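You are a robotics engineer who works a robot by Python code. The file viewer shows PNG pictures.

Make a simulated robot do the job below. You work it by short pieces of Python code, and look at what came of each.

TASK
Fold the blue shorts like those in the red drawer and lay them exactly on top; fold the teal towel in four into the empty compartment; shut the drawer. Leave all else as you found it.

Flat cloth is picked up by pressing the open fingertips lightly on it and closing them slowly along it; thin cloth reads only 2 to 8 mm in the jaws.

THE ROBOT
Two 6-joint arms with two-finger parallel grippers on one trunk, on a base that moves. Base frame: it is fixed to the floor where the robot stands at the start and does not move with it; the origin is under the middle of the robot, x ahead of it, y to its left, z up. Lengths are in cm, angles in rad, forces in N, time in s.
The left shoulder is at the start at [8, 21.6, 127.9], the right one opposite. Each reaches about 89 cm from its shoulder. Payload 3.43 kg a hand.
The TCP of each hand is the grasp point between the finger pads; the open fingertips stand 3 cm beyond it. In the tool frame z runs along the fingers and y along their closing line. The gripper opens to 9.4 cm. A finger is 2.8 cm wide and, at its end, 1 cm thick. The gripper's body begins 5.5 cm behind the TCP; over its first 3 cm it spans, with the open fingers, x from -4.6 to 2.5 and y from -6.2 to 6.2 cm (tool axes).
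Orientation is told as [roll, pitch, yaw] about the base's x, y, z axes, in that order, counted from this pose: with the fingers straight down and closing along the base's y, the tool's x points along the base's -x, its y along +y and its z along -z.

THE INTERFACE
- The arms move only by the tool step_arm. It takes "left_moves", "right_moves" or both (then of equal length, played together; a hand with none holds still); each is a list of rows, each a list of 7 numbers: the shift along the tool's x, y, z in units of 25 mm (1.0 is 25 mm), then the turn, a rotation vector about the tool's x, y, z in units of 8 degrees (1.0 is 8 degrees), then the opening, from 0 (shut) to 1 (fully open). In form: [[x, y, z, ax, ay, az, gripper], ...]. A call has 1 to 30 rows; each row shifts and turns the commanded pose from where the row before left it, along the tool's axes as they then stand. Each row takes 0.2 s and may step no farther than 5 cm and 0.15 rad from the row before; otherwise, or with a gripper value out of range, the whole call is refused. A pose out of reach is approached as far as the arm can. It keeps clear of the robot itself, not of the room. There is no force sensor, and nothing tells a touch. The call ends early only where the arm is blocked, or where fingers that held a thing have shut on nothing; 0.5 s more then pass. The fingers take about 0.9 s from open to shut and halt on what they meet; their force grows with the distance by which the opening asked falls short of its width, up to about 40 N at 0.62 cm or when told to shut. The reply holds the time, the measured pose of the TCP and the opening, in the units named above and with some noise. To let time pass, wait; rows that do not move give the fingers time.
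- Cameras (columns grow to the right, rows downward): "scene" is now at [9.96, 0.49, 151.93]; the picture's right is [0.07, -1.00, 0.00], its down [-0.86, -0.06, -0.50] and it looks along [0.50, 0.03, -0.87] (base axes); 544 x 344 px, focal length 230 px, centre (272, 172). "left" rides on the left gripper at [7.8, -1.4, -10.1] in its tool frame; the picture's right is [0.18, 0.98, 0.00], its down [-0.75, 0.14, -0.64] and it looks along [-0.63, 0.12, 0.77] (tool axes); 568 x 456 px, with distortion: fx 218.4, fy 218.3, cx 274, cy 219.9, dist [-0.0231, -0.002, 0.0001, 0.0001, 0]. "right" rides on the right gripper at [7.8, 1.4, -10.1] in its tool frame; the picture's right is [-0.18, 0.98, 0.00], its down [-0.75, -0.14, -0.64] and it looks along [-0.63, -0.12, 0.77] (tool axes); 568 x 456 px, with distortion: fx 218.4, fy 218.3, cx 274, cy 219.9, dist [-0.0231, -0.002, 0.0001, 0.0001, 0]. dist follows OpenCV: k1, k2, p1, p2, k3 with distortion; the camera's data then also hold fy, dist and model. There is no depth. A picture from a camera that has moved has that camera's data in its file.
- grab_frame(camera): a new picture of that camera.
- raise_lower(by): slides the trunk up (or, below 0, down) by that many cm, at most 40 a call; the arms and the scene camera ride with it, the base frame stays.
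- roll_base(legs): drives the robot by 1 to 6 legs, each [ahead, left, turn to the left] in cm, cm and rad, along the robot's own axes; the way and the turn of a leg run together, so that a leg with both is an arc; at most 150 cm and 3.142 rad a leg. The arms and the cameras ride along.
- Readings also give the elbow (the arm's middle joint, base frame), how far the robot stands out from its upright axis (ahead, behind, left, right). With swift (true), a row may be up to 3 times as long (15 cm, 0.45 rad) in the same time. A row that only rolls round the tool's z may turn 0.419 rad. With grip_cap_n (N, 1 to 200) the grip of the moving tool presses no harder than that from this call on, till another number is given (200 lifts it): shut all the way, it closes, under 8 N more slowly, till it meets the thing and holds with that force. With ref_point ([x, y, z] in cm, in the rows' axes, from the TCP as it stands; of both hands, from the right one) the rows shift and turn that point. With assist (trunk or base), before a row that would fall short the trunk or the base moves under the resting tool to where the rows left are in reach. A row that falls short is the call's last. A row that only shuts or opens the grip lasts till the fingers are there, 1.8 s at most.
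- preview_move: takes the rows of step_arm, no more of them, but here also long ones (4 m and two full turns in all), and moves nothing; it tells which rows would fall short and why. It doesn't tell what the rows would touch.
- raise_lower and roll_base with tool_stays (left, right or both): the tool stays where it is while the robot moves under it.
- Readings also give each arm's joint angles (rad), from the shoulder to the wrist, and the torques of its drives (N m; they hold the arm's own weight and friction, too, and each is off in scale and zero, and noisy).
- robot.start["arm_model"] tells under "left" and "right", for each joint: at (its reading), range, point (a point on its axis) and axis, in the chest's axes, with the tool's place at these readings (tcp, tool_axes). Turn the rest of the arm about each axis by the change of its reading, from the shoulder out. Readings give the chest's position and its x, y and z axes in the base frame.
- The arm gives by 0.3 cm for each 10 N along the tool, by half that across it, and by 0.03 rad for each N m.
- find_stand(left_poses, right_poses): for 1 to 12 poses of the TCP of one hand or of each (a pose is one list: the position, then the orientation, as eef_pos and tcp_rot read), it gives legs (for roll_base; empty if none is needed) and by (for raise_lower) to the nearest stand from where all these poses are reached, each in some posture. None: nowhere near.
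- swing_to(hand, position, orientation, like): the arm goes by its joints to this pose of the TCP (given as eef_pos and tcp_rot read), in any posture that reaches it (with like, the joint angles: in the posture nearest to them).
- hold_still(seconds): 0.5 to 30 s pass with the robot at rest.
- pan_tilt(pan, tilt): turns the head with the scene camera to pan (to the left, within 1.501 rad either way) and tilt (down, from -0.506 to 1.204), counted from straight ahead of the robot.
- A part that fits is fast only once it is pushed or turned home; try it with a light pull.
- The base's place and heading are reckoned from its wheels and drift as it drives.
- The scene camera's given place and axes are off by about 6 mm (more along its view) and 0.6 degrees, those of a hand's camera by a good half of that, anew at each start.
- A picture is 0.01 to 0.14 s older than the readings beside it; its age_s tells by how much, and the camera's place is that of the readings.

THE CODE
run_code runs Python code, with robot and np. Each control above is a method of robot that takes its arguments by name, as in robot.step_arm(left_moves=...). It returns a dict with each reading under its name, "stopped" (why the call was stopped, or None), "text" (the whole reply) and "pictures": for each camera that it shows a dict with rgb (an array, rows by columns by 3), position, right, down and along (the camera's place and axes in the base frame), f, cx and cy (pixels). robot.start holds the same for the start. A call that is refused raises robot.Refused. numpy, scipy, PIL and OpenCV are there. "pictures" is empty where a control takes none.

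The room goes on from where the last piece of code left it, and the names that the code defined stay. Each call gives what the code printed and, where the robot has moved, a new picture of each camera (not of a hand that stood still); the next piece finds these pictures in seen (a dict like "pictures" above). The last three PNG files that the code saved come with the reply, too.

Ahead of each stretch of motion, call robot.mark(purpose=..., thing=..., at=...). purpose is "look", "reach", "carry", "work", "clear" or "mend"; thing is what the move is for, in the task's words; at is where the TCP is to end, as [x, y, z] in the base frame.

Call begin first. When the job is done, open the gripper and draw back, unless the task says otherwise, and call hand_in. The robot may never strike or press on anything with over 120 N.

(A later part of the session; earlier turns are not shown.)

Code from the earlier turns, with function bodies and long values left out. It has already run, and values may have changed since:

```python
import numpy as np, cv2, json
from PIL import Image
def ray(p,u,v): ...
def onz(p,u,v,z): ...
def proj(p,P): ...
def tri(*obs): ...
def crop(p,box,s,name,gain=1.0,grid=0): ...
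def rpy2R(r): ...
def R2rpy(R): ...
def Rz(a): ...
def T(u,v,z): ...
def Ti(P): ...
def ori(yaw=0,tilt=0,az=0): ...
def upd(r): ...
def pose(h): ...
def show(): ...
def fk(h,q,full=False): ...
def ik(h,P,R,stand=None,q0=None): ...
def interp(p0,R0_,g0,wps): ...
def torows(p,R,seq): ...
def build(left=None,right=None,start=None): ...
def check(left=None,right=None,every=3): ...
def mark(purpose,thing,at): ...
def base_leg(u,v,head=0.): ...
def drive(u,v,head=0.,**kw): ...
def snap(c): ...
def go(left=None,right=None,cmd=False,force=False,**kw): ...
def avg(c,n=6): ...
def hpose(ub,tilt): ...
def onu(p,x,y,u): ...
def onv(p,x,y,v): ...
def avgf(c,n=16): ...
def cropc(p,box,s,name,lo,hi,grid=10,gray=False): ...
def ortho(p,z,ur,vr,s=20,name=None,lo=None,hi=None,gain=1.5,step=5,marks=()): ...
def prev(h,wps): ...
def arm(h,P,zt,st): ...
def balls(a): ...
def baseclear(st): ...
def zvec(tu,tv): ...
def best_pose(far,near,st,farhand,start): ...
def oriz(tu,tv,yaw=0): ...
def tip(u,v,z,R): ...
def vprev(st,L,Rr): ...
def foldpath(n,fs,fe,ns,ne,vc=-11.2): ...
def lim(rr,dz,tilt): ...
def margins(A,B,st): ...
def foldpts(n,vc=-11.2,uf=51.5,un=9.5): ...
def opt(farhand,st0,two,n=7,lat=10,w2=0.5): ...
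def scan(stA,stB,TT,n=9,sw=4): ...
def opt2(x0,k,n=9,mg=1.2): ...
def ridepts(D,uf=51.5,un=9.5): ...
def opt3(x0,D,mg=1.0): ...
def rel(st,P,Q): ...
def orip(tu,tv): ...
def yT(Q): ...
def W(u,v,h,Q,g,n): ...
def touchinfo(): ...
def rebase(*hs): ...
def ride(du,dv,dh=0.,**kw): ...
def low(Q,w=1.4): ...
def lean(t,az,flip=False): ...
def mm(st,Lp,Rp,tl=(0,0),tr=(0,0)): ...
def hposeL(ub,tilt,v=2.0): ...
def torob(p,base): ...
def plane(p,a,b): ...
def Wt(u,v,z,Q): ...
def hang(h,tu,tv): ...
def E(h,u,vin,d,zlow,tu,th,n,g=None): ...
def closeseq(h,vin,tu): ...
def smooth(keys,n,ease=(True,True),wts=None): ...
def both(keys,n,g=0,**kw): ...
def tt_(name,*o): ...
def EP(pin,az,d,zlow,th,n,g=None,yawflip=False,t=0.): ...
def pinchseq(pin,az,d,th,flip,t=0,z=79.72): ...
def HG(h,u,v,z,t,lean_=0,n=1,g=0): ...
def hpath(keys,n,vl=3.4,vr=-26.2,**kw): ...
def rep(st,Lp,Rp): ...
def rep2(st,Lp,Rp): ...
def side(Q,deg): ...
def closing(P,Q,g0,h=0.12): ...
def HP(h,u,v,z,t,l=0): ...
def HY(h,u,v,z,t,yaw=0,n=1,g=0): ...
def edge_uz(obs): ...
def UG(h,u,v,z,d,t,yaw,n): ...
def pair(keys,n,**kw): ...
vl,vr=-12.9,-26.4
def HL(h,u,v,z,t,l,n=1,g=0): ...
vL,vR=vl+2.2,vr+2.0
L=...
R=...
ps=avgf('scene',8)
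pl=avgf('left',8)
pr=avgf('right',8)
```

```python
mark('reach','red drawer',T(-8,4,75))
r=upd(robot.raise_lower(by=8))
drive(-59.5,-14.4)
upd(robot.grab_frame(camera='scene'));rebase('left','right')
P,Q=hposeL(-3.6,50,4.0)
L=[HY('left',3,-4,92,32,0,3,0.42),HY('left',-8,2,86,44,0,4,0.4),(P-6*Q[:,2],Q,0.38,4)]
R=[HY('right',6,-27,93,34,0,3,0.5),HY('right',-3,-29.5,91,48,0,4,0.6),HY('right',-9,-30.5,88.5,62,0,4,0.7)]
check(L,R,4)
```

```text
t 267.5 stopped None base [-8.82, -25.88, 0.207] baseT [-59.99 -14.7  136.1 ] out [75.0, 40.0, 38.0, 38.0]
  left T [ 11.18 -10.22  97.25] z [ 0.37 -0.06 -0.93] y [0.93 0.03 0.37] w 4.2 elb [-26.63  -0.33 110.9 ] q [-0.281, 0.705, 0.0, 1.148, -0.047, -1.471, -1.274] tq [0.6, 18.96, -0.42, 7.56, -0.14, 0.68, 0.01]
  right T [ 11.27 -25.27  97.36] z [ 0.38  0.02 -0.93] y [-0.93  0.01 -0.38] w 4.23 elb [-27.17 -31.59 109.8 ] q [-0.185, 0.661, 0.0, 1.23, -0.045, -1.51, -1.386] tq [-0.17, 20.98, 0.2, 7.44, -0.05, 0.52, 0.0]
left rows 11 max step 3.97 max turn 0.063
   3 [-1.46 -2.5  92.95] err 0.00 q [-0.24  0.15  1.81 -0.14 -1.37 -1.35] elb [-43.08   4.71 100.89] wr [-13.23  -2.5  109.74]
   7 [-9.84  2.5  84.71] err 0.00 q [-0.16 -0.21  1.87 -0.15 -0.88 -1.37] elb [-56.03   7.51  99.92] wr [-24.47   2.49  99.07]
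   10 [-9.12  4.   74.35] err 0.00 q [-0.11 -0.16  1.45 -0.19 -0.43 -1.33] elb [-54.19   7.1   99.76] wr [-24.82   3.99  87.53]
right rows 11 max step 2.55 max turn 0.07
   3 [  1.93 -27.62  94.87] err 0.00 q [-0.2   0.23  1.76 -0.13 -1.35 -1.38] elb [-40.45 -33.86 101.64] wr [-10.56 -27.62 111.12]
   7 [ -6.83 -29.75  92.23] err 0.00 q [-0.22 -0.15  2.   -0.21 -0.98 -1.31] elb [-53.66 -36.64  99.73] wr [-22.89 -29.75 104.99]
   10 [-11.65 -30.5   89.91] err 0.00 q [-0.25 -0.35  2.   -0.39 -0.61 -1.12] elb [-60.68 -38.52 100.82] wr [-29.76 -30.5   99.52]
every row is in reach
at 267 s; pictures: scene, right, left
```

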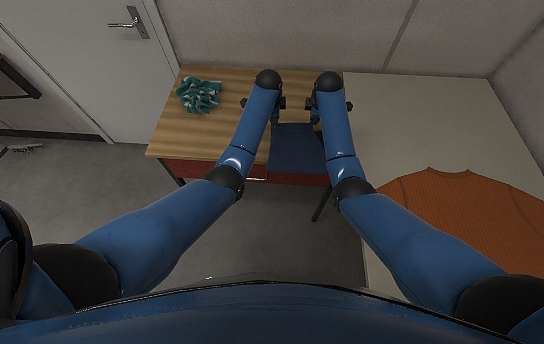

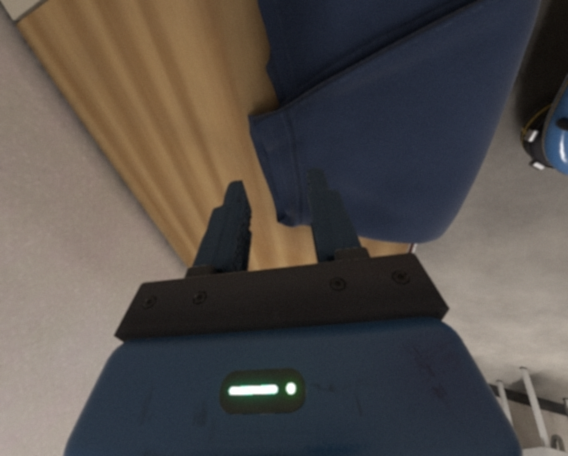

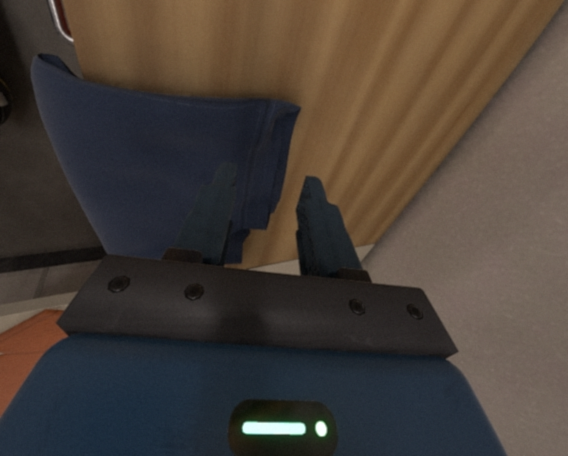

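```python
plA=avgf('left',6);prA=avgf('right',6)
go(L,R,cmd=True)
ps=avgf('scene',10);pl=avgf('left',8);pr=avgf('right',8)
Image.fromarray(np.hstack([ortho(ps,82,(-12,28),(-44,0),14,None,15,110),ortho(prA,82,(-12,28),(-44,0),14,None,15,110)])).save('a.png')
b=pl['rgb'].copy()
for ub,c in((-3.6,(255,255,0)),):
    for v in np.arange(-7.8,7.9,1.3):
        q=proj(pl,T(ub,v,69.72))[0];cv2.circle(b,(int(round(q[0])),int(round(q[1]))),1,c,-1)
    for v in np.arange(-7.8,12,1.3):
        q=proj(pl,T(ub+3.1,v,80))[0];cv2.circle(b,(int(round(q[0])),int(round(q[1]))),1,(0,255,0),-1)
crop(b,(170,0,450,280),3.5,'b.png',1.3,20)
```

```text
t 270.1 stopped None base [-8.78, -25.87, 0.207] baseT [-59.84 -14.69 136.1 ] out [55.0, 40.0, 38.0, 38.0]
  left T [-9.1   4.04 74.31] z [ 0.76 -0.   -0.64] y [0.64 0.   0.76] w 3.61 elb [-54.19   7.09  99.8 ] q [-0.103, -0.164, 0.0, 1.459, -0.175, -0.431, -1.347] tq [0.09, 5.54, 0.07, 7.36, -0.24, 0.97, 0.07]
  right T [-11.56 -30.52  89.88] z [ 0.88  0.   -0.47] y [-0.47  0.   -0.88] w 6.61 elb [-60.59 -38.47 100.8 ] q [-0.246, -0.354, 0.0, 2.0, -0.379, -0.614, -1.134] tq [-0.16, 4.39, 0.23, 7.3, -0.21, 0.87, -0.04]
at 270 s; pictures: scene, right, left, a.png, b.png
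```

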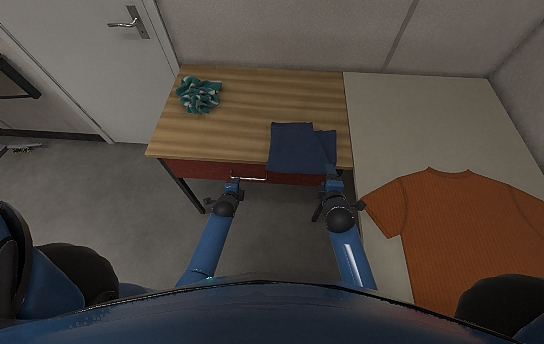

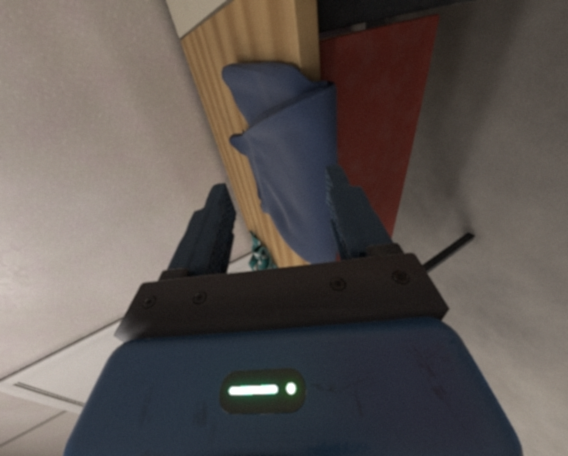

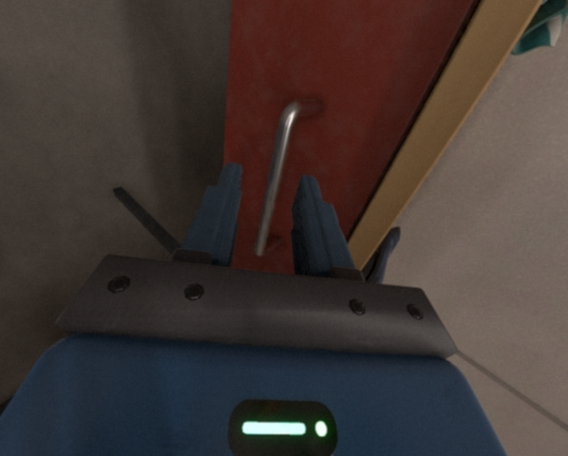

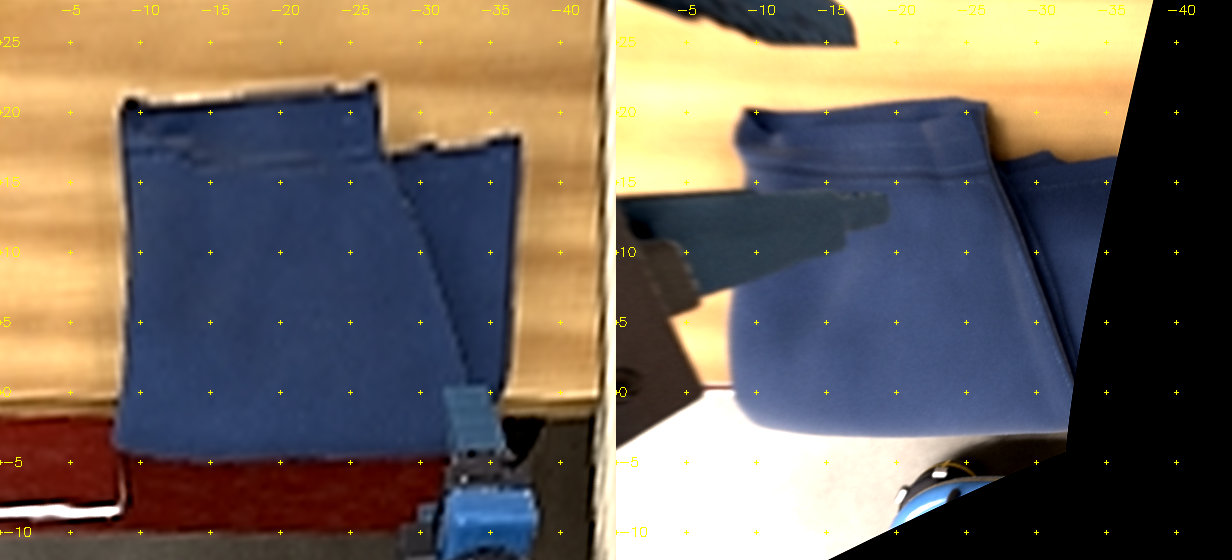

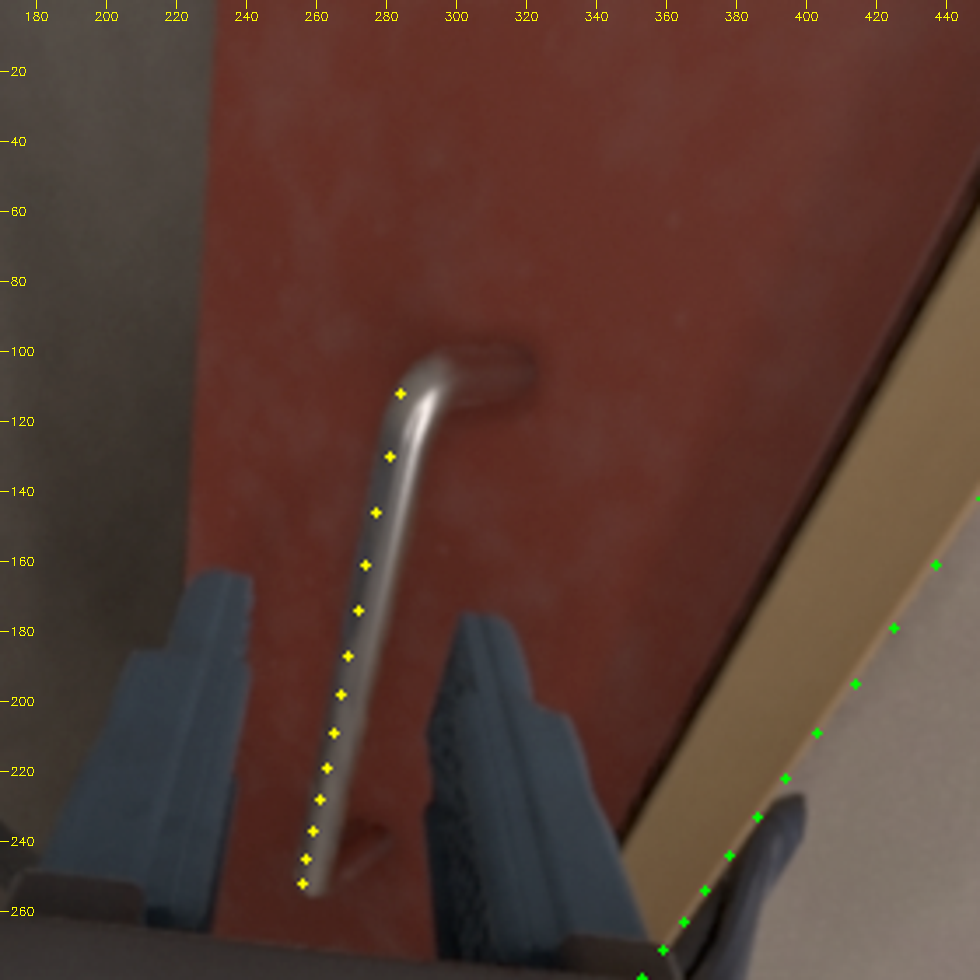

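```python
P,Q=hposeL(-3.15,50,4.0)
mark('reach','red drawer',P)
go(left=[(P-2*Q[:,2],Q,0.36,2),(P,Q,0.33,2),(P+0.03*Q[:,2],Q,0,3)],cmd=True)
Ls=[(*hposeL(u,t,4.0),0,1) for u,_,_,t in smooth([(-3.15,0,0,50),(-20,0,0,40),(-39.4,0,0,25)],20)]
check(Ls,None,5)
```

```text
off left [0.36 0.07 0.37]
t 272.4 stopped None base [-8.77, -25.86, 0.207] baseT [-59.9  -14.65 136.11] out [60.0, 40.0, 38.0, 38.0]
  left T [-3.69  4.07 70.84] z [ 0.77 -0.   -0.64] y [ 0.64 -0.    0.77] w 1.18 elb [-46.96   6.49 100.  ] q [-0.087, 0.035, 0.0, 1.124, -0.225, -0.286, -1.299] tq [-1.66, 2.6, -0.31, 2.46, 0.2, -0.61, -0.2]
  right T [-11.57 -30.48  89.88] z [ 0.88  0.   -0.47] y [-0.47  0.   -0.88] w 6.61 elb [-60.59 -38.47 100.8 ] q [-0.246, -0.353, 0.0, 2.0, -0.377, -0.616, -1.136] tq [-0.09, 4.13, 0.21, 7.87, -0.26, 0.94, -0.03]
left rows 20 max step 2.12 max turn 0.031
   4 [-11.48   4.    70.56] err 0.00 q [-0.12 -0.17  1.37 -0.2  -0.41 -1.3 ] elb [-54.27   7.19  99.78] wr [-26.2    4.    84.82]
   9 [-22.03   4.    70.65] err 0.00 q [-0.17 -0.41  1.61 -0.21 -0.54 -1.26] elb [-62.86   8.8  101.42] wr [-34.97   4.    86.55]
   14 [-32.56   4.    70.75] err 0.00 q [-0.32 -0.63  1.78 -0.28 -0.65 -1.07] elb [-69.27  12.69 104.59] wr [-43.19   4.    88.28]
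   19 [-39.91   4.    70.81] err 0.00 q [-0.71 -0.75  1.85 -0.4  -0.8  -0.62] elb [-68.69  21.36 107.16] wr [-48.57   4.    89.39]
every row is in reach
at 272 s; pictures: scene, left
```

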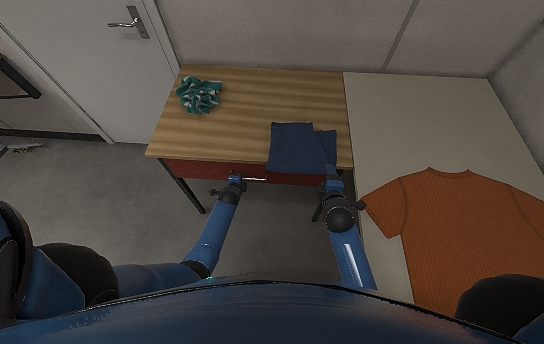

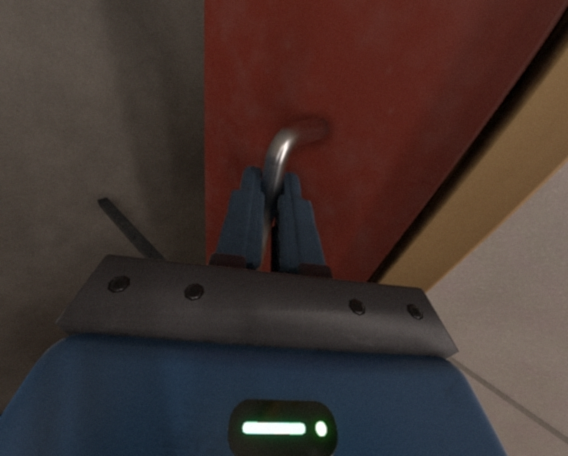

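```python
mark('work','red drawer',T(-39,4,71))
Ls=[]
for u,_,_,t in smooth([(-2.7,0,0,50),(-19.5,0,0,40),(-38.9,0,0,25)],20):
    P,Q=hposeL(u,t,4.0);Ls.append((P+[0,0,0.2],Q,0,1))
go(left=Ls,cmd=True)
ps=avgf('scene',16)
Image.fromarray(np.hstack([ortho(ps,65.5,(-42,6),(-42,4),14,None,10,110),ortho(ps,82,(-20,28),(-44,2),14,None,10,110)])).save('a.png')
```

```text
off left [0.82 0.22 0.38]
t 276.9 stopped None base [-8.78, -25.87, 0.207] baseT [-59.66 -14.57 136.11] out [53.0, 40.0, 42.0, 38.0]
  left T [-38.59   4.22  71.39] z [ 0.44  0.   -0.9 ] y [0.9  0.   0.44] w 1.18 elb [-70.   19.4 107.1] q [-0.606, -0.749, 0.0, 1.866, -0.379, -0.768, -0.737] tq [-2.84, -11.11, -0.32, -1.34, 3.52, -0.68, -0.26]
  right T [-11.41 -30.44  89.79] z [ 0.88  0.   -0.48] y [-0.48  0.   -0.88] w 6.61 elb [-60.59 -38.47 100.8 ] q [-0.246, -0.353, 0.0, 2.0, -0.377, -0.616, -1.136] tq [0.07, 3.94, 0.25, 7.97, -0.24, 0.95, -0.06]
at 277 s; pictures: scene, left, a.png
```

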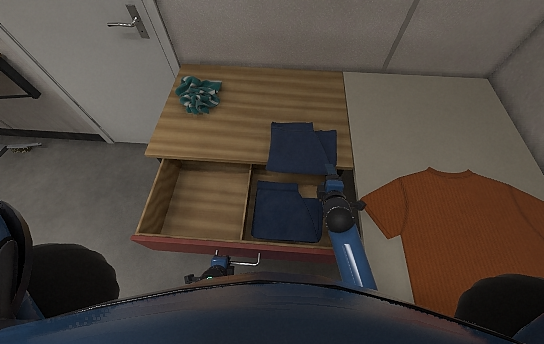

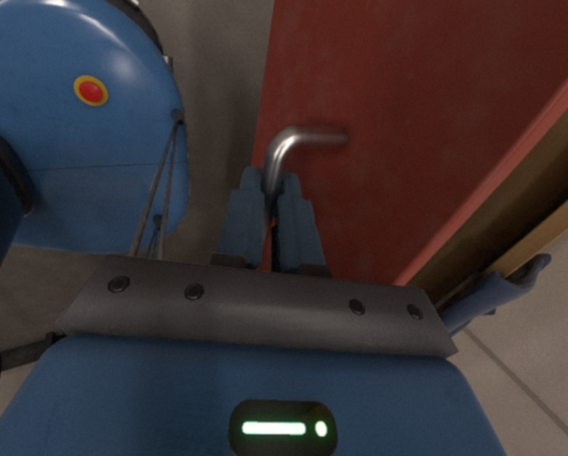

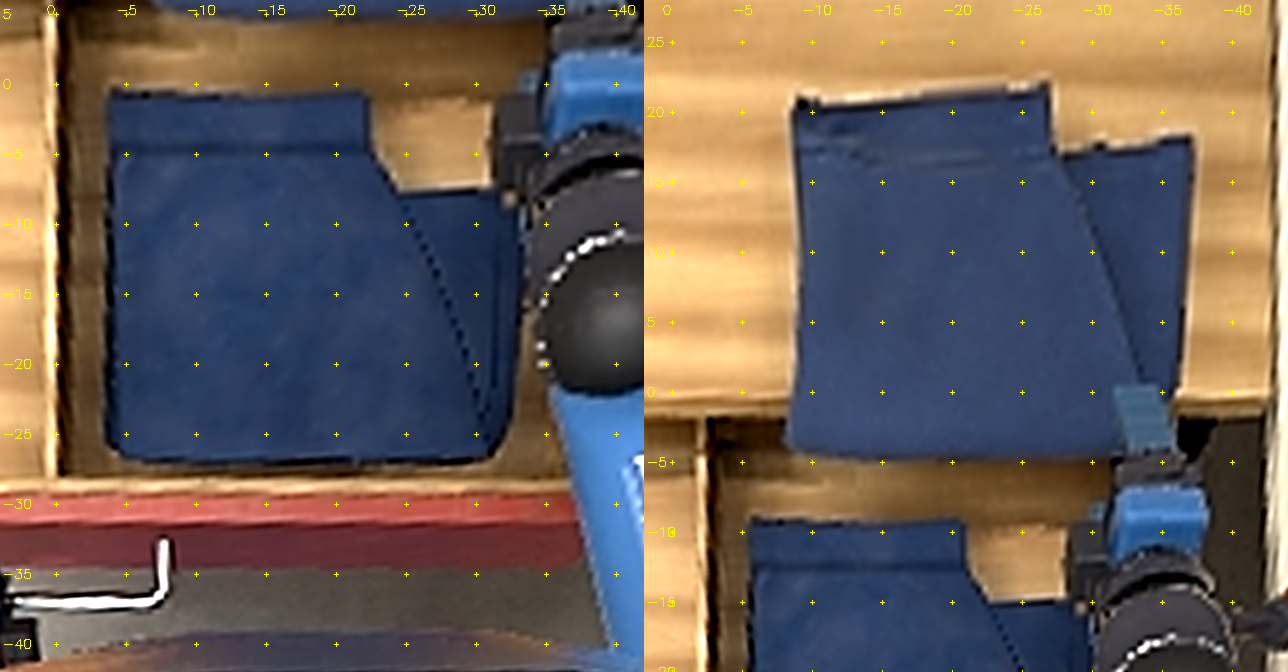

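```python
P,Q=pose('left')
mark('clear','red drawer',P-5*Q[:,2])
L=[(P,Q,0,1),(P-0.1*Q[:,2],Q,0.33,3),(P-4.5*Q[:,2]+[0,0,0.5],Q,0.35,2),HY('left',-36.5,4,83,24,0,3,0.45)]
L2=[HY('left',-24,-3,85.5,48,-3,5,0.65),HY('left',-13,-10.5,83.5,70,-4,5,0.75),HY('left',-8,-11.8,81.6,80,-4,3,0.75)]
R2=[HY('right',-9,-30.5,86.5,67,0,5,0.72),HY('right',-8.6,-30.8,83.5,75,0,5,0.75),HY('right',-8,-31,81.6,80,0,3,0.75)]
check(L+L2,None,3)
```

```text
left rows 22 max step 3.41 max turn 0.084
   2 [-38.62   4.22  71.45] err 0.00 q [-0.61 -0.75  1.87 -0.38 -0.77 -0.74] elb [-69.86  19.48 107.07] wr [-47.74   4.16  89.81]
   5 [-40.59   4.21  75.92] err 0.00 q [-0.94 -0.85  2.04 -0.46 -0.96 -0.41] elb [-66.42  26.86 109.33] wr [-49.71   4.14  94.28]
   8 [-37.72   4.    85.74] err 0.00 q [-0.48 -0.86  2.38 -0.21 -1.15 -1.04] elb [-74.02  18.58 109.71] wr [-46.06   4.   104.47]
   11 [-30.82  -0.13  86.8 ] err 0.00 q [-0.68 -0.72  2.3  -0.45 -1.05 -0.8 ] elb [-68.23  20.31 106.47] wr [-43.55   0.31 102.86]
   14 [-24.14  -4.37  86.91] err 0.00 q [-0.74 -0.56  2.12 -0.69 -0.9  -0.63] elb [-63.77  17.92 103.5 ] wr [-40.36  -3.46  99.42]
   17 [-17.9   -8.82  85.12] err 0.00 q [-0.76 -0.38  1.83 -1.06 -0.73 -0.31] elb [-59.02  13.87 101.07] wr [-36.52  -7.58  93.59]
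   20 [-12.57 -11.16  82.92] err 0.00 q [-0.72 -0.21  1.51 -1.56 -0.62  0.15] elb [-54.78   9.57  99.89] wr [-32.47  -9.78  87.65]
   21 [-10.95 -11.59  82.12] err 0.00 q [-0.69 -0.15  1.38 -1.75 -0.62  0.34] elb [-53.2    8.14  99.72] wr [-31.09 -10.19  85.68]
every row is in reach
at 277 s; pictures: scene
```

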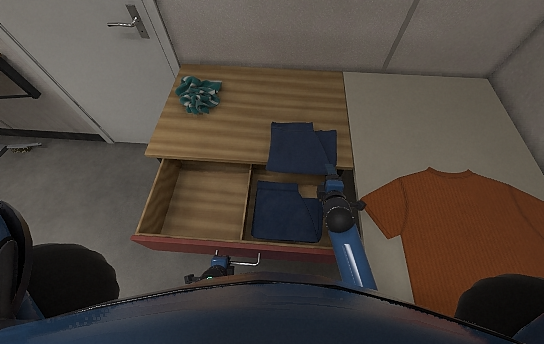

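```python
go(left=L,cmd=True)
mark('reach','blue shorts',T(-10,-21,82))
L2[-1]=HY('left',-8,-12.2,81.6,80,-4,3,0.75);R2[-1]=HY('right',-8,-30.6,81.6,80,0,3,0.75)
prB=pr
go(L2,R2,cmd=True)
ps=avgf('scene',10);pl=avgf('left',12);pr=avgf('right',12)
cropc(pr,(200,30,400,280),4,'a.png',15,120,10)
cropc(pl,(160,20,360,270),4,'b.png',15,120,10)
```

```text
t 279.5 stopped None base [-8.78, -25.87, 0.207] baseT [-59.83 -14.67 136.1 ] out [53.0, 40.0, 39.0, 38.0]
  left T [-37.63   4.08  85.73] z [ 0.41 -0.   -0.91] y [0.91 0.   0.41] w 4.26 elb [-74.46  17.58 109.6 ] q [-0.443, -0.859, 0.0, 2.384, -0.19, -1.15, -1.082] tq [-0.3, -5.0, -0.34, 7.23, -0.32, 0.67, 0.04]
  right T [-11.52 -30.51  89.86] z [ 0.88  0.   -0.47] y [-0.47  0.   -0.88] w 6.61 elb [-60.59 -38.47 100.8 ] q [-0.246, -0.353, 0.0, 2.0, -0.377, -0.618, -1.136] tq [-0.14, 4.25, 0.15, 8.17, -0.26, 0.88, -0.04]
t 282.6 stopped None base [-8.78, -25.87, 0.207] baseT [-59.91 -14.66 136.1 ] out [53.0, 40.0, 38.0, 38.0]
  left T [-10.89 -11.97  82.1 ] z [ 0.98 -0.07 -0.18] y [ 0.18 -0.01  0.98] w 6.86 elb [-53.11   7.88  99.7 ] q [-0.698, -0.143, 0.0, 1.379, -1.733, -0.625, 0.328] tq [-0.05, 6.27, -0.28, 7.37, -0.63, -0.32, -0.01]
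  right T [-10.94 -30.55  82.08] z [ 0.98  0.   -0.17] y [-0.17 -0.   -0.98] w 6.92 elb [-58.57 -38.07 100.4 ] q [-0.262, -0.293, 0.0, 1.503, -2.164, -0.312, 0.663] tq [0.23, 3.96, 0.03, 7.29, -0.21, -0.6, -0.08]
at 283 s; pictures: scene, right, left, a.png, b.png
```

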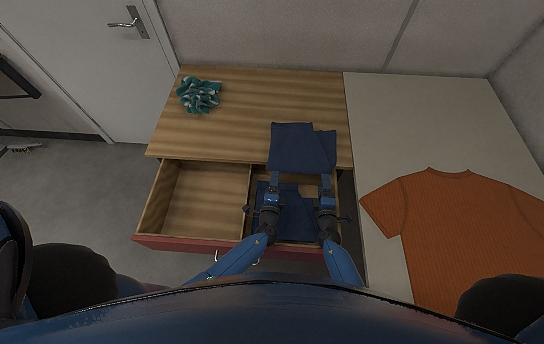

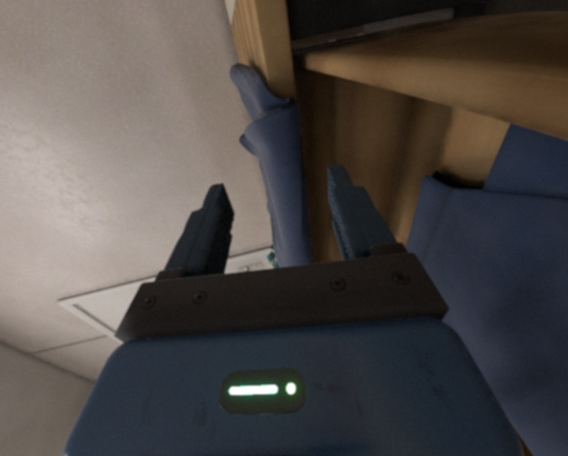

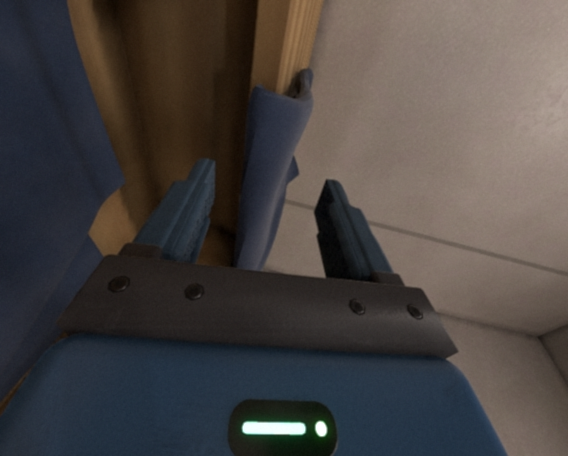

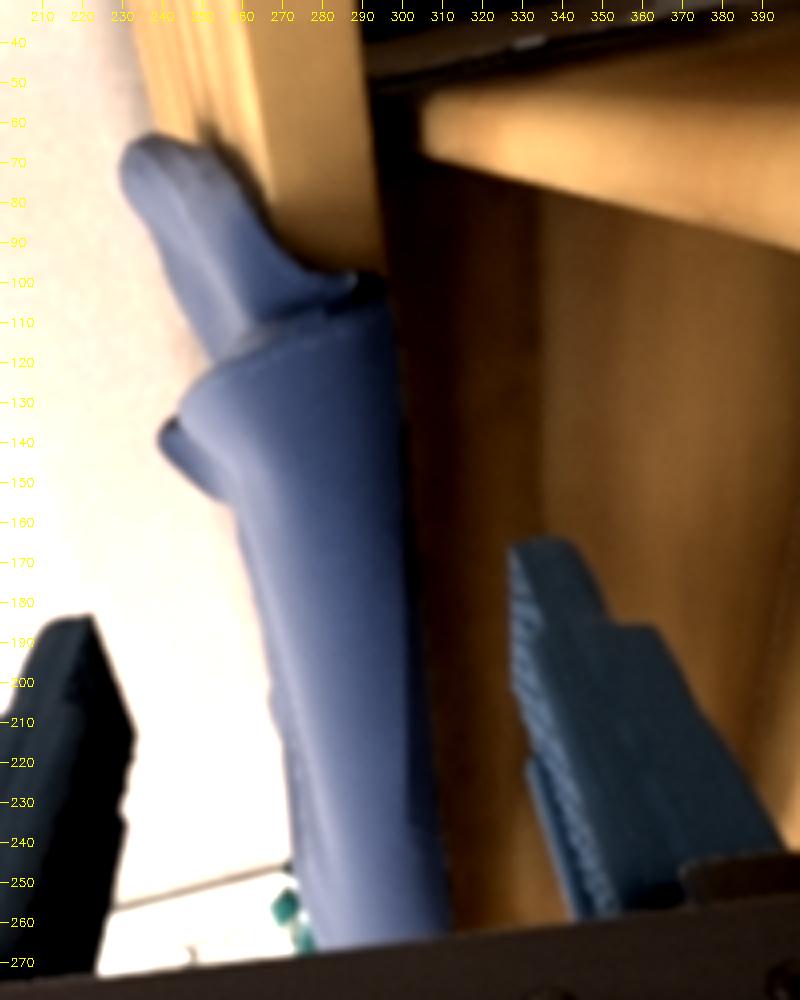

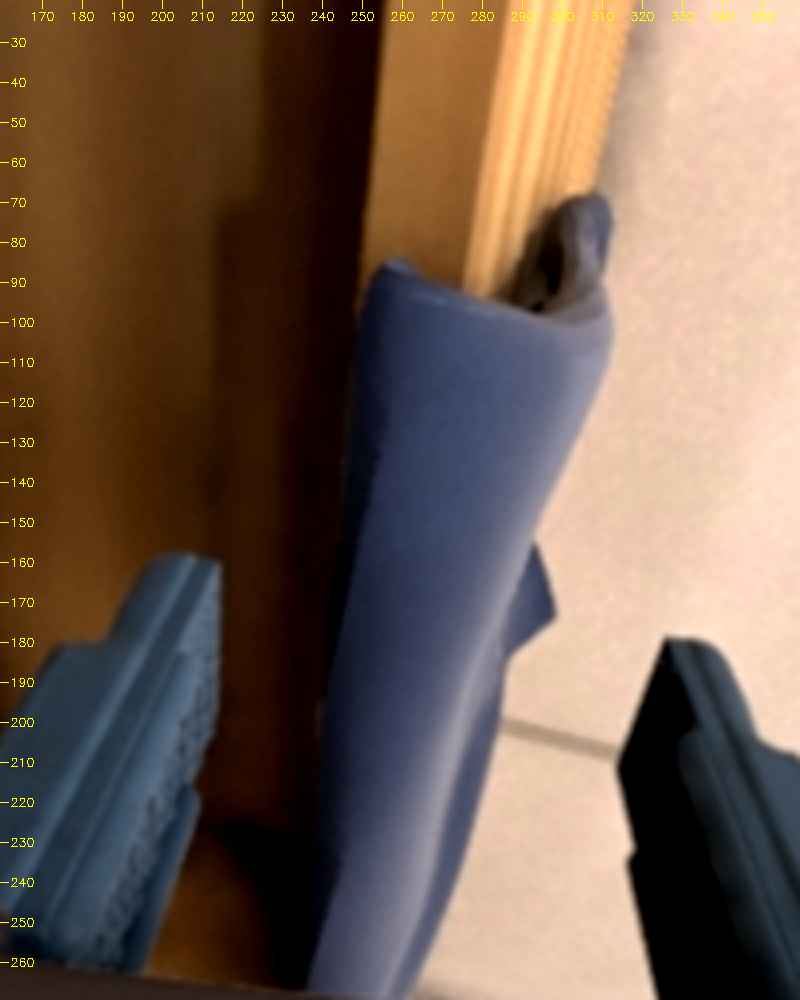

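```python
def line_at(p,x,y,u): return onu(p,x,y,u).round(2)
print('table top edge',line_at(pr,266,70,-0.1),line_at(pl,279,70,-0.1),'low',line_at(pr,293,70,-0.1),line_at(pl,251.5,70,-0.1))
print('edge tri',edge_uz([(pr,265,60),(prB,299,40)]),edge_uz([(pr,292,60),(prB,319,40)]))
print('fold bottom R',[line_at(pr,x,y,-2.5) for x,y in[(298,110),(301,140),(304,190),(311,255)]])
print('fold bottom L',[line_at(pl,x,y,-2.5) for x,y in[(250,100),(246,140),(242,190),(237,255)]])
print('fold top R',[line_at(pr,x,y,1) for x,y in[(245,130),(259,160),(267,200),(275,255)]])
print('fold top L',[line_at(pl,x,y,1) for x,y in[(312,105),(298,140),(285,190),(268,250)]])
print('near tangent from above R',[Ti(onz(prA,x,y,80.3)).round(1) for x,y in[(537,20),(512,95),(485,160),(450,228)]])
print('near tangent from above L',[Ti(onz(plA,x,y,80.3)).round(1) for x,y in[(32,68),(45,120),(70,185),(98,245)]])
print('table edge from above',Ti(onz(plA,72,20,80)).round(2),Ti(onz(prA,410,245,80)).round(2))
tt_('L end of fold',(pl,256,85),(plA,38,56))
tt_('R end of fold',(pr,293,104),(prB,333,84))
```

```text
table top edge [ -0.1  -36.65  79.74] [-0.1  -6.74 79.47] low [ -0.1  -36.22  77.54] [-0.1  -7.19 77.25]
edge tri [-0.21 79.7 ] [-0.26 77.57]
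fold bottom R [array([ -2.5 , -33.7 ,  78.05]), array([ -2.5 , -31.23,  78.07]), array([ -2.5 , -26.07,  78.32]), array([ -2.5 , -15.86,  78.36])]
fold bottom L [array([-2.5 , -8.76, 77.96]), array([ -2.5 , -12.02,  77.94]), array([ -2.5 , -17.45,  78.01]), array([ -2.5 , -28.7 ,  78.16])]
fold top R [array([  1.  , -32.19,  82.62]), array([  1.  , -28.86,  81.99]), array([  1.  , -23.66,  82.19]), array([  1.  , -13.72,  83.03])]
fold top L [array([ 1.  , -8.9 , 82.75]), array([  1.  , -12.3 ,  82.33]), array([  1.  , -18.53,  82.33]), array([  1.  , -30.21,  82.13])]
near tangent from above R [array([ -3.6, -31. ,  80.3]), array([ -3.9, -25.9,  80.3]), array([ -4. , -19.9,  80.3]), array([ -3.7, -10.2,  80.3])]
near tangent from above L [array([-3.6, -8.6, 80.3]), array([ -4.2, -12.7,  80.3]), array([ -4.7, -19.9,  80.3]), array([ -4.9, -30.3,  80.3])]
table edge from above [-0.07 -5.06 80.  ] [ 0.04 -5.69 80.  ]
L end of fold [-3.45 -7.74 78.59] [0.32, 0.32]
R end of fold [ -3.29 -34.37  78.57] [0.04, 0.04]
at 283 s; pictures: none, as the robot has not moved
```

```python
mark('reach','blue shorts',T(-3.8,-21,81))
vl,vr=-12.0,-29.9
L=[UG('left',-5.5,vl,77.1,7.0,78,-4,2),UG('left',-0.8,vl,77.0,7.0,78,-4,3)]
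R=[UG('right',-5.5,vr,77.1,7.0,78,0,2),UG('right',-0.8,vr,77.1,7.0,78,0,3)]
L2=[UG('left',-0.8,vl,78.6,5,78,-4,2),UG('left',-0.8,vl,79.8,2.6,78,-4,3),UG('left',-0.8,vl,80.5,0,78,-4,4)]
R2=[UG('right',-0.8,vr,78.6,5,78,0,2),UG('right',-0.8,vr,79.8,2.6,78,0,3),UG('right',-0.8,vr,80.5,0,78,0,4)]
go(L,R,cmd=True)
plB=snap('left');prC=snap('right')
go(L2,R2,cmd=True)
Image.fromarray(np.hstack([plB['rgb'],prC['rgb']])).save('a.png')
```

```text
t 284.2 stopped None base [-8.78, -25.87, 0.207] baseT [-59.88 -14.7  136.1 ] out [61.0, 40.0, 38.0, 38.0]
  left T [ -2.93 -11.8   80.96] z [ 0.98 -0.07 -0.21] y [ 0.21 -0.02  0.98] w 6.86 elb [-47.26   4.1  100.1 ] q [-0.541, 0.049, 0.0, 1.155, -1.831, -0.476, 0.394] tq [-0.01, 8.8, -0.08, 7.54, -0.4, -0.37, -0.06]
  right T [ -2.95 -29.92  81.11] z [ 0.98  0.   -0.21] y [-0.21 -0.   -0.98] w 6.92 elb [-50.88 -36.01  99.7 ] q [-0.213, -0.077, 0.0, 1.299, -2.145, -0.248, 0.63] tq [-0.63, 7.95, 0.05, 7.57, -0.15, -0.7, -0.05]
t 292.6 stopped None base [-8.78, -25.87, 0.207] baseT [-59.87 -14.69 136.1 ] out [60.0, 40.0, 38.0, 38.0]
  left T [ -3.66 -11.79  81.15] z [ 0.98 -0.07 -0.21] y [ 0.21 -0.02  0.98] w 1.23 elb [-47.9    4.44 100.  ] q [-0.552, 0.026, 0.0, 1.187, -1.812, -0.483, 0.374] tq [1.06, 7.67, -0.1, 6.15, -0.32, -0.55, -0.01]
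  right T [ -3.7  -29.82  81.14] z [ 0.98  0.   -0.2 ] y [-0.2   0.   -0.98] w 0.9 elb [-51.63 -36.16  99.7 ] q [-0.22, -0.096, 0.0, 1.318, -2.138, -0.255, 0.63] tq [0.0, 6.92, 0.24, 5.87, -0.08, -0.59, 0.0]
at 293 s; pictures: scene, right, left, a.png
```

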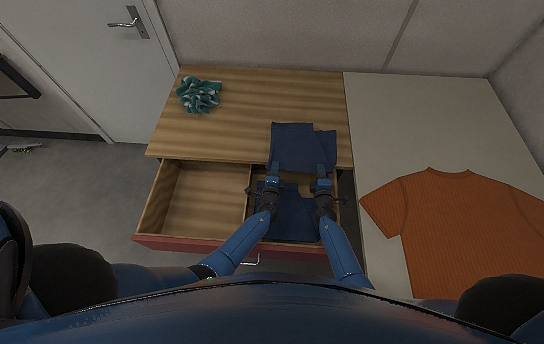

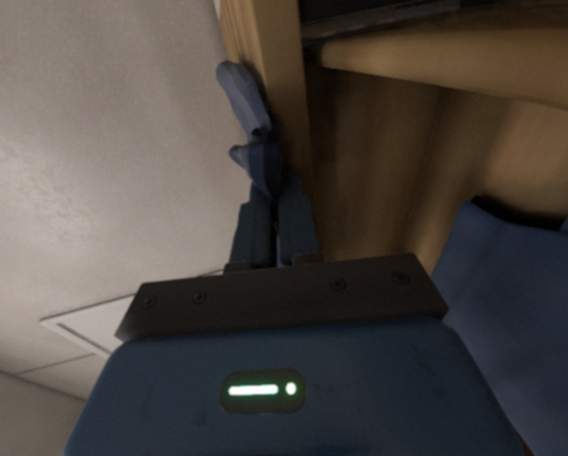

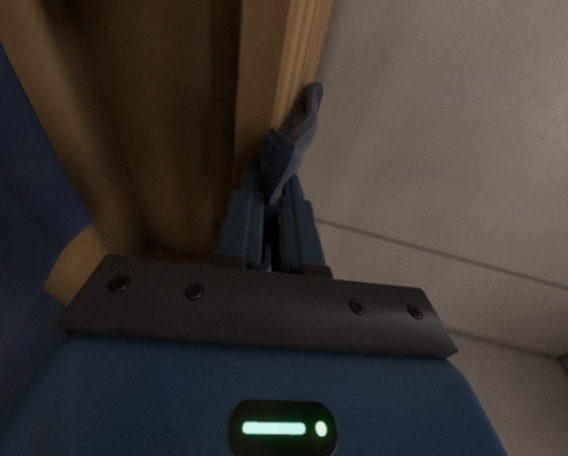

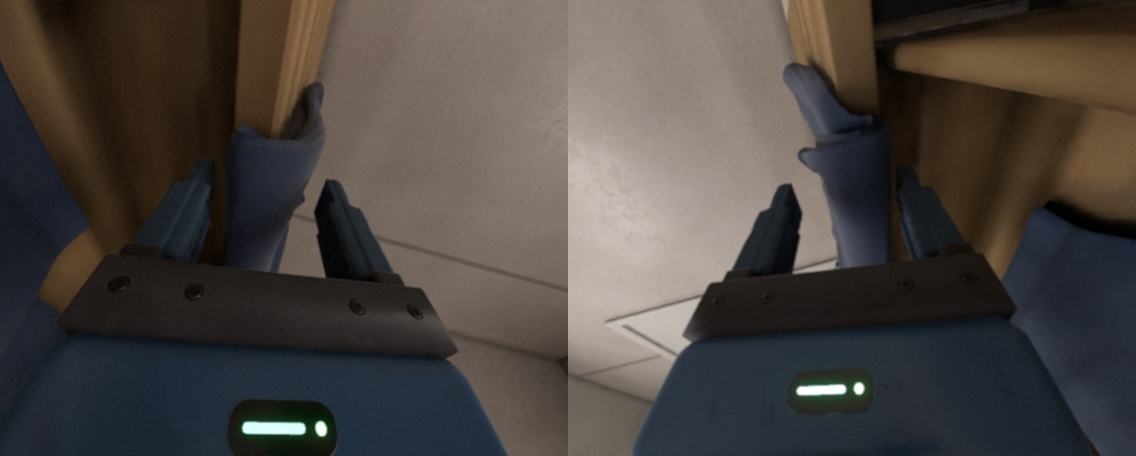

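```python
pl2=avgf('left',10);pr2=avgf('right',10);ps2=avgf('scene',16)
cropc(pr,(400,100,568,270),5,'a.png',10,100,10)
cropc(pr2,(400,130,568,300),5,'b.png',10,100,10)
cropc(ps2,(240,165,345,255),9,'c.png',10,90,10)
```

```text
at 293 s; pictures: a.png, b.png, c.png
```

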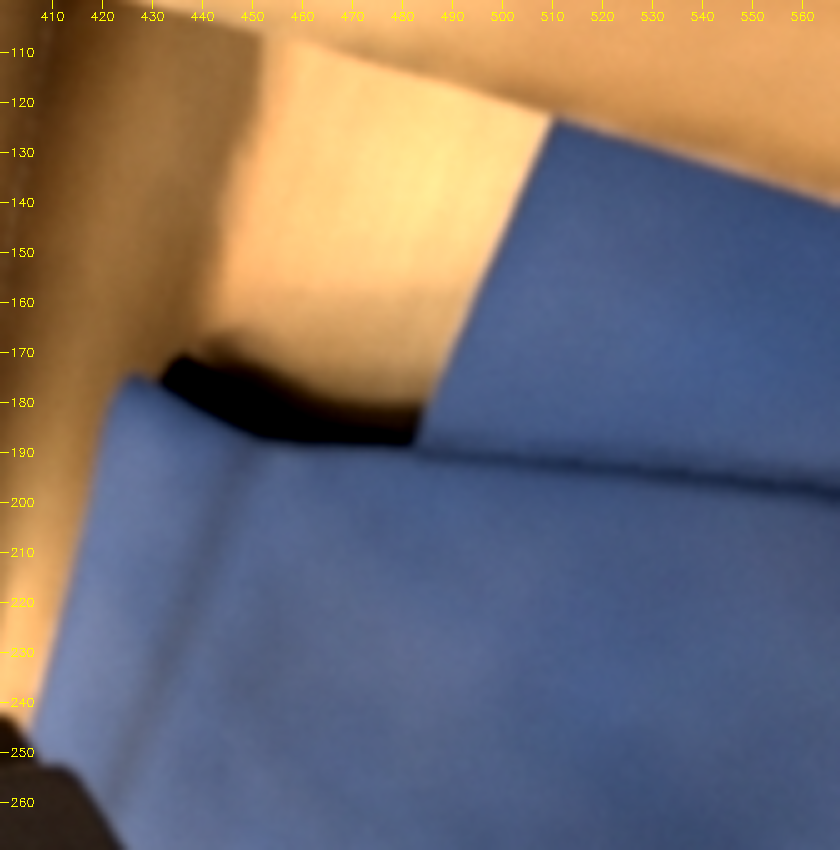

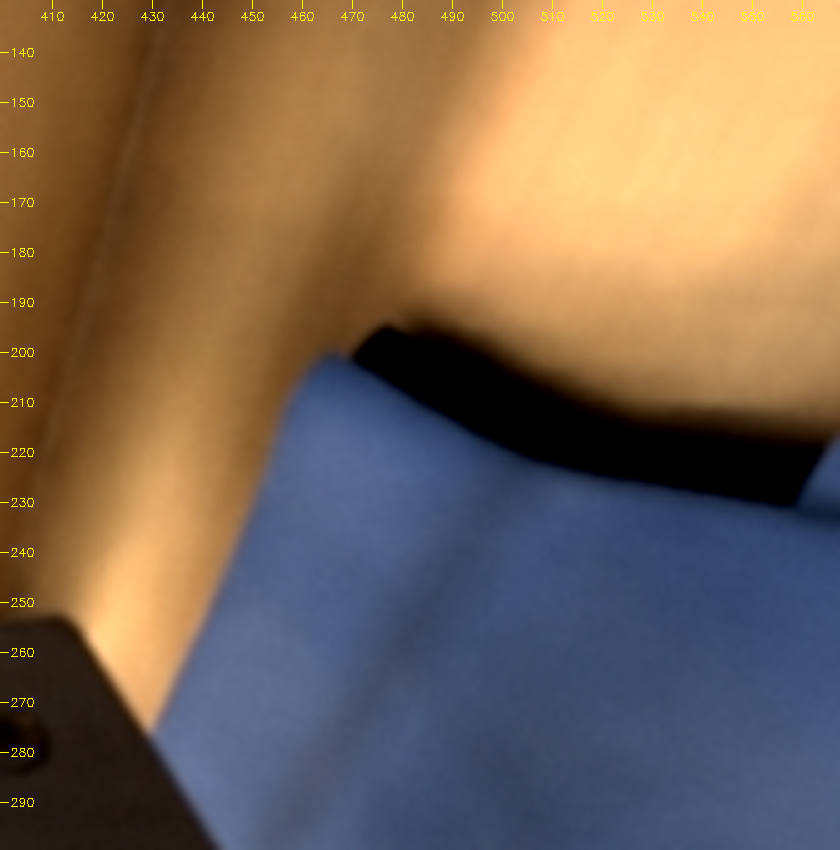

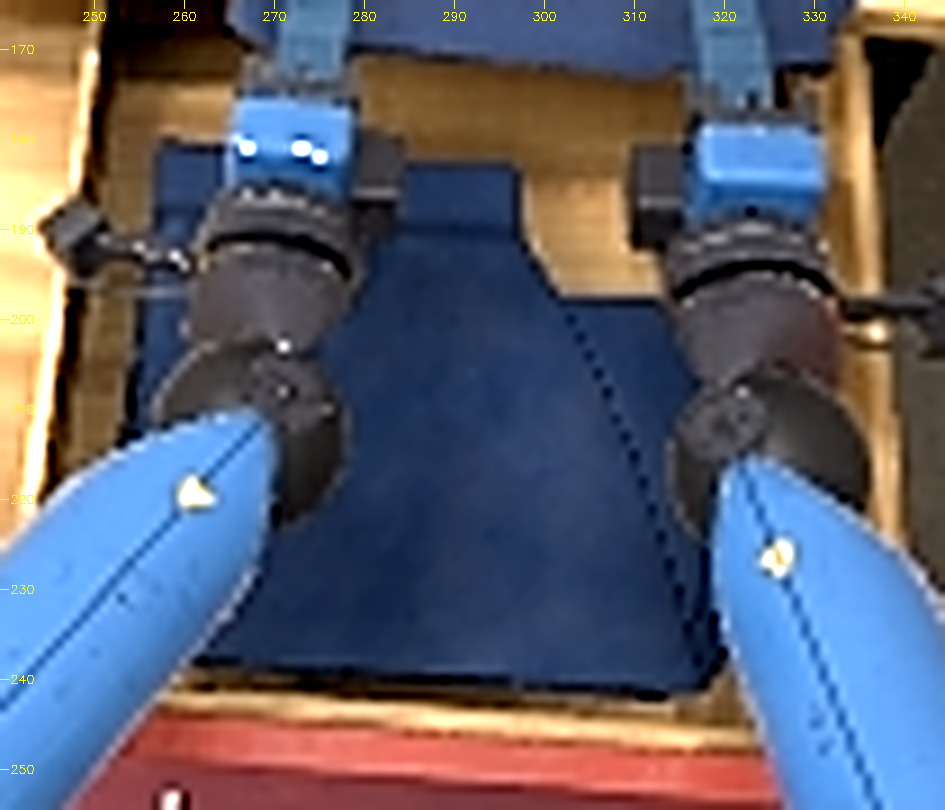

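```python
tt_('waist corner',(pr,425,174.5),(pr2,465,200),(ps2,297,182.5),(pl,122,181))
tt_('waist corner hands',(pr,425,174.5),(pr2,465,200),(pl,122,181))
tt_('band seam',(pr,452,187),(pr2,504,220.5),(ps2,297.5,190.5))
tt_('junction',(pr,483,189),(pr2,559,231),(ps2,302,197.5))
for z in (64,65,66): print(z,[Ti(onz(ps2,x,y,z)).round(1)[:2] for x,y in [(256.7,180.3),(297,182.5),(262,238.5),(316,242),(254,212)]])
print('front inner top',[Ti(onz(ps2,x,y,z)).round(1) for x,y,z in [(290,243,76.5),(290,246,77.3),(290,250,77.3)]])
```

```text
waist corner [  0.17 -22.33  62.12] [0.21, 0.19, 1.05, 0.86]
waist corner hands [ -0.28 -22.33  62.11] [0.29, 0.23, 0.51]
band seam [ -3.56 -22.64  62.2 ] [0.36, 0.26, 0.61]
junction [ -7.18 -24.75  62.91] [0.36, 0.15, 0.5]
64 [array([ 0.2, -3.3]), array([  0.4, -22.3]), array([-26.7,  -8.4]), array([-26.6, -30.6]), array([-15.6,  -3.8])]
65 [array([-0.4, -3.4]), array([ -0.2, -22.3]), array([-27. ,  -8.4]), array([-26.8, -30.4]), array([-15.9,  -3.9])]
66 [array([-0.9, -3.5]), array([ -0.7, -22.2]), array([-27.2,  -8.5]), array([-27.1, -30.3]), array([-16.3,  -4. ])]
front inner top [array([-30.6, -19.2,  76.5]), array([-31.8, -19.2,  77.3]), array([-33.2, -19.3,  77.3])]
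at 293 s; pictures: none, as the robot has not moved
```

```python
mark('carry','blue shorts',T(-5,-17,106))
L,R=pair([(-0.8,80.5,78,vl,vr,0,-4,0),(0,86,68,vl,vr,0,-4,0),(3,95,50,vl+.3,vr+.3,0,-4,0),(4.5,101.5,38,vl+1,vr+1,0,-4,0),(2,104.8,31,vl+2.5,vr+2.5,0,-3,0),(-4,104,27,vl+4.3,vr+4.3,0,-3,0)],18)
go(L,R,cmd=True)
ps=avgf('scene',10);pl=avgf('left',8);pr=avgf('right',8)
Image.fromarray(np.hstack([pl['rgb'],pr['rgb']])).save('b.png');cropc(ps,(225,110,365,250),6,'a.png',10,110)
```

```text
t 296.6 stopped None base [-8.78, -25.87, 0.207] baseT [-59.86 -14.68 136.1 ] out [57.0, 40.0, 38.0, 38.0]
  left T [ -5.26  -7.6  106.66] z [ 0.46 -0.03 -0.89] y [ 0.89 -0.04  0.46] w 0.87 elb [-36.81   1.3  103.4 ] q [-0.36, 0.356, 0.0, 2.068, -0.143, -1.96, -1.353] tq [1.26, 13.83, -0.23, 5.9, -0.55, 0.54, -0.04]
  right T [ -5.33 -25.54 106.62] z [ 0.45 -0.   -0.89] y [-0.89  0.   -0.45] w 0.84 elb [-37.05 -31.97 103.1 ] q [-0.278, 0.333, 0.0, 2.105, -0.138, -1.981, -1.374] tq [0.97, 15.63, 0.25, 5.85, -0.49, 0.47, -0.01]
at 298 s; pictures: scene, right, left, b.png, a.png
```

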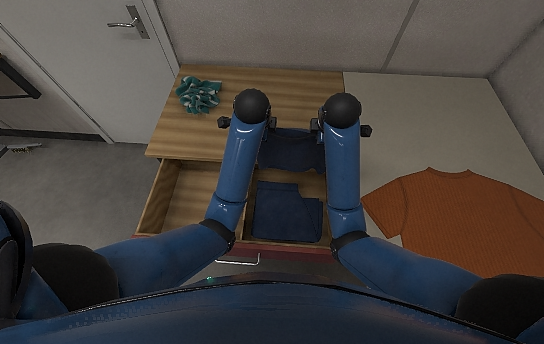

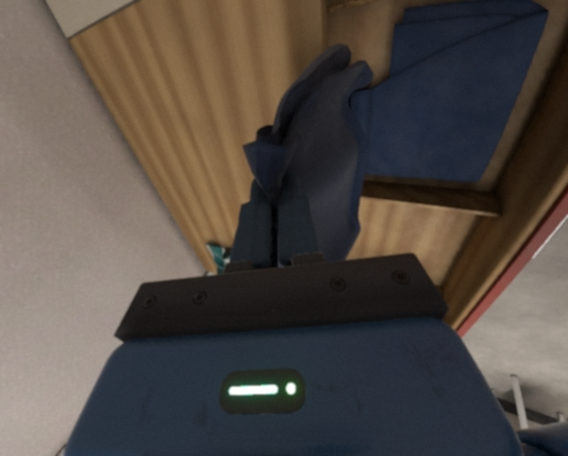

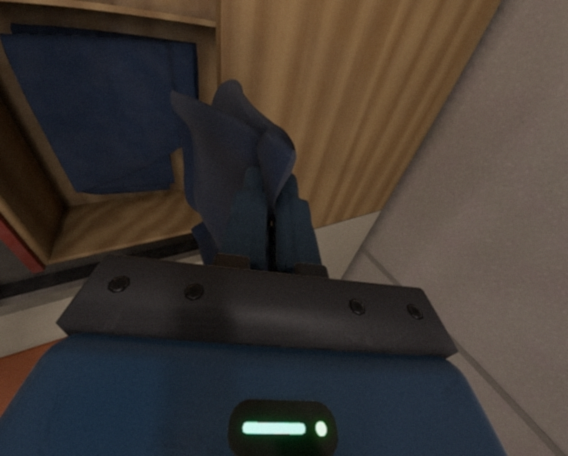

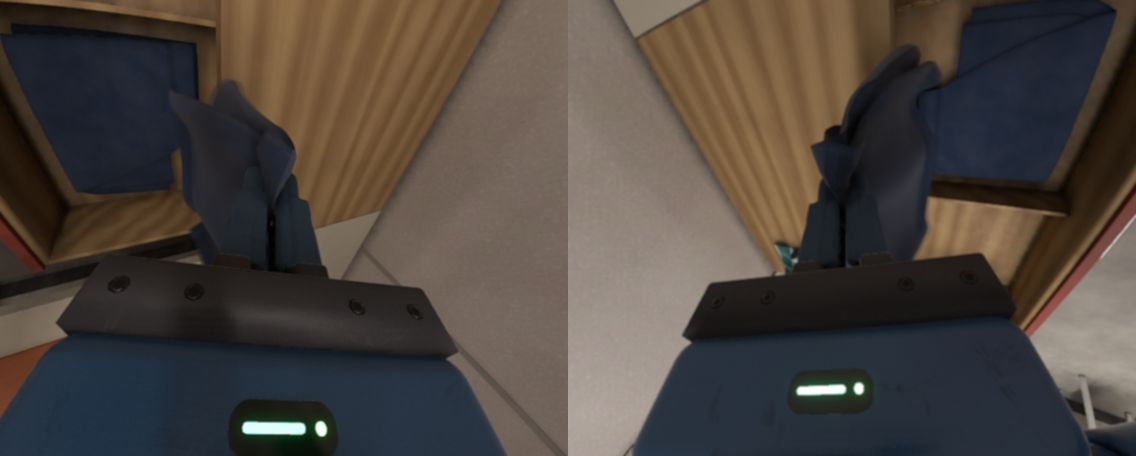

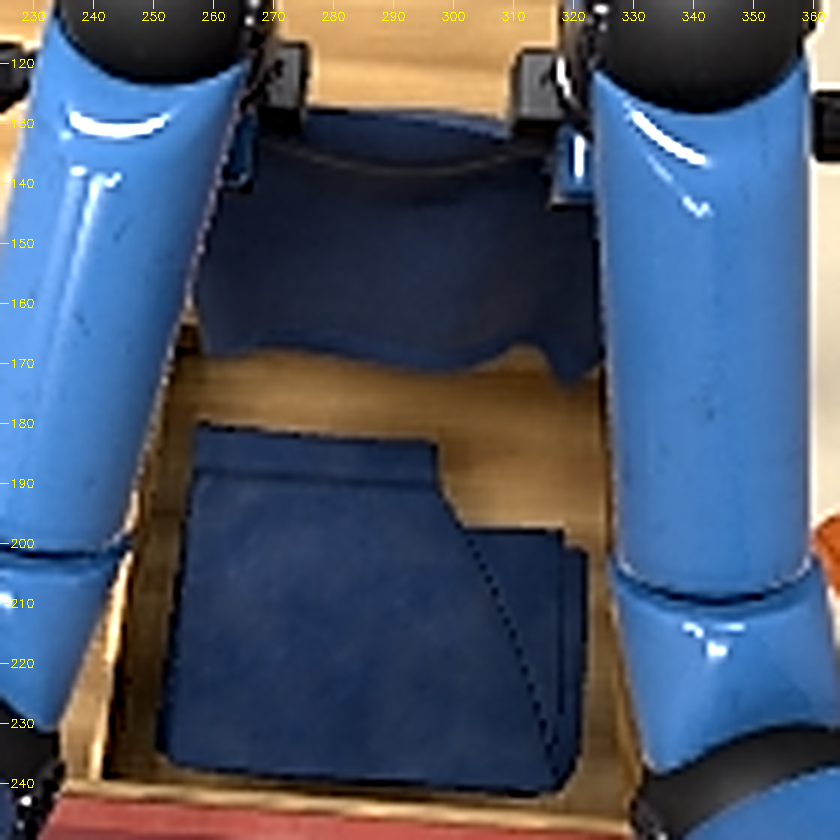

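```python
tt_('leg inner corner',(pl,171,93),(ps,258.5,169),(pr,359,230))
tt_('leg outer corner',(pr,366,62),(ps,319,174),(pl,192,230))
print('waist left corner',[Ti(onz(pl,230,81,z)).round(1) for z in (82,83,84)])
print('2nd leg outer',[Ti(onz(pr,345,45,z)).round(1) for z in (85,86,87)])
Image.fromarray(np.hstack([ortho(pl,63,(-34,6),(-38,2),14,None,10,100),ortho(pr,63,(-34,6),(-38,2),14,None,10,100)])).save('a.png')
cropc(pr,(230,20,400,270),4,'b.png',10,100,10);cropc(pl,(150,60,320,280),4,'c.png',10,100,10)
```

```text
leg inner corner [-7.38 -6.27 86.81] [0.45, 0.42, 0.27]
leg outer corner [ -6.73 -29.25  84.68] [0.64, 0.66, 0.76]
waist left corner [array([ 0.3, -5.7, 82. ]), array([-0. , -5.5, 83. ]), array([-0.3, -5.3, 84. ])]
2nd leg outer [array([ -4.2, -31.7,  85. ]), array([ -4.4, -31.7,  86. ]), array([ -4.7, -31.8,  87. ])]
at 298 s; pictures: a.png, b.png, c.png
```

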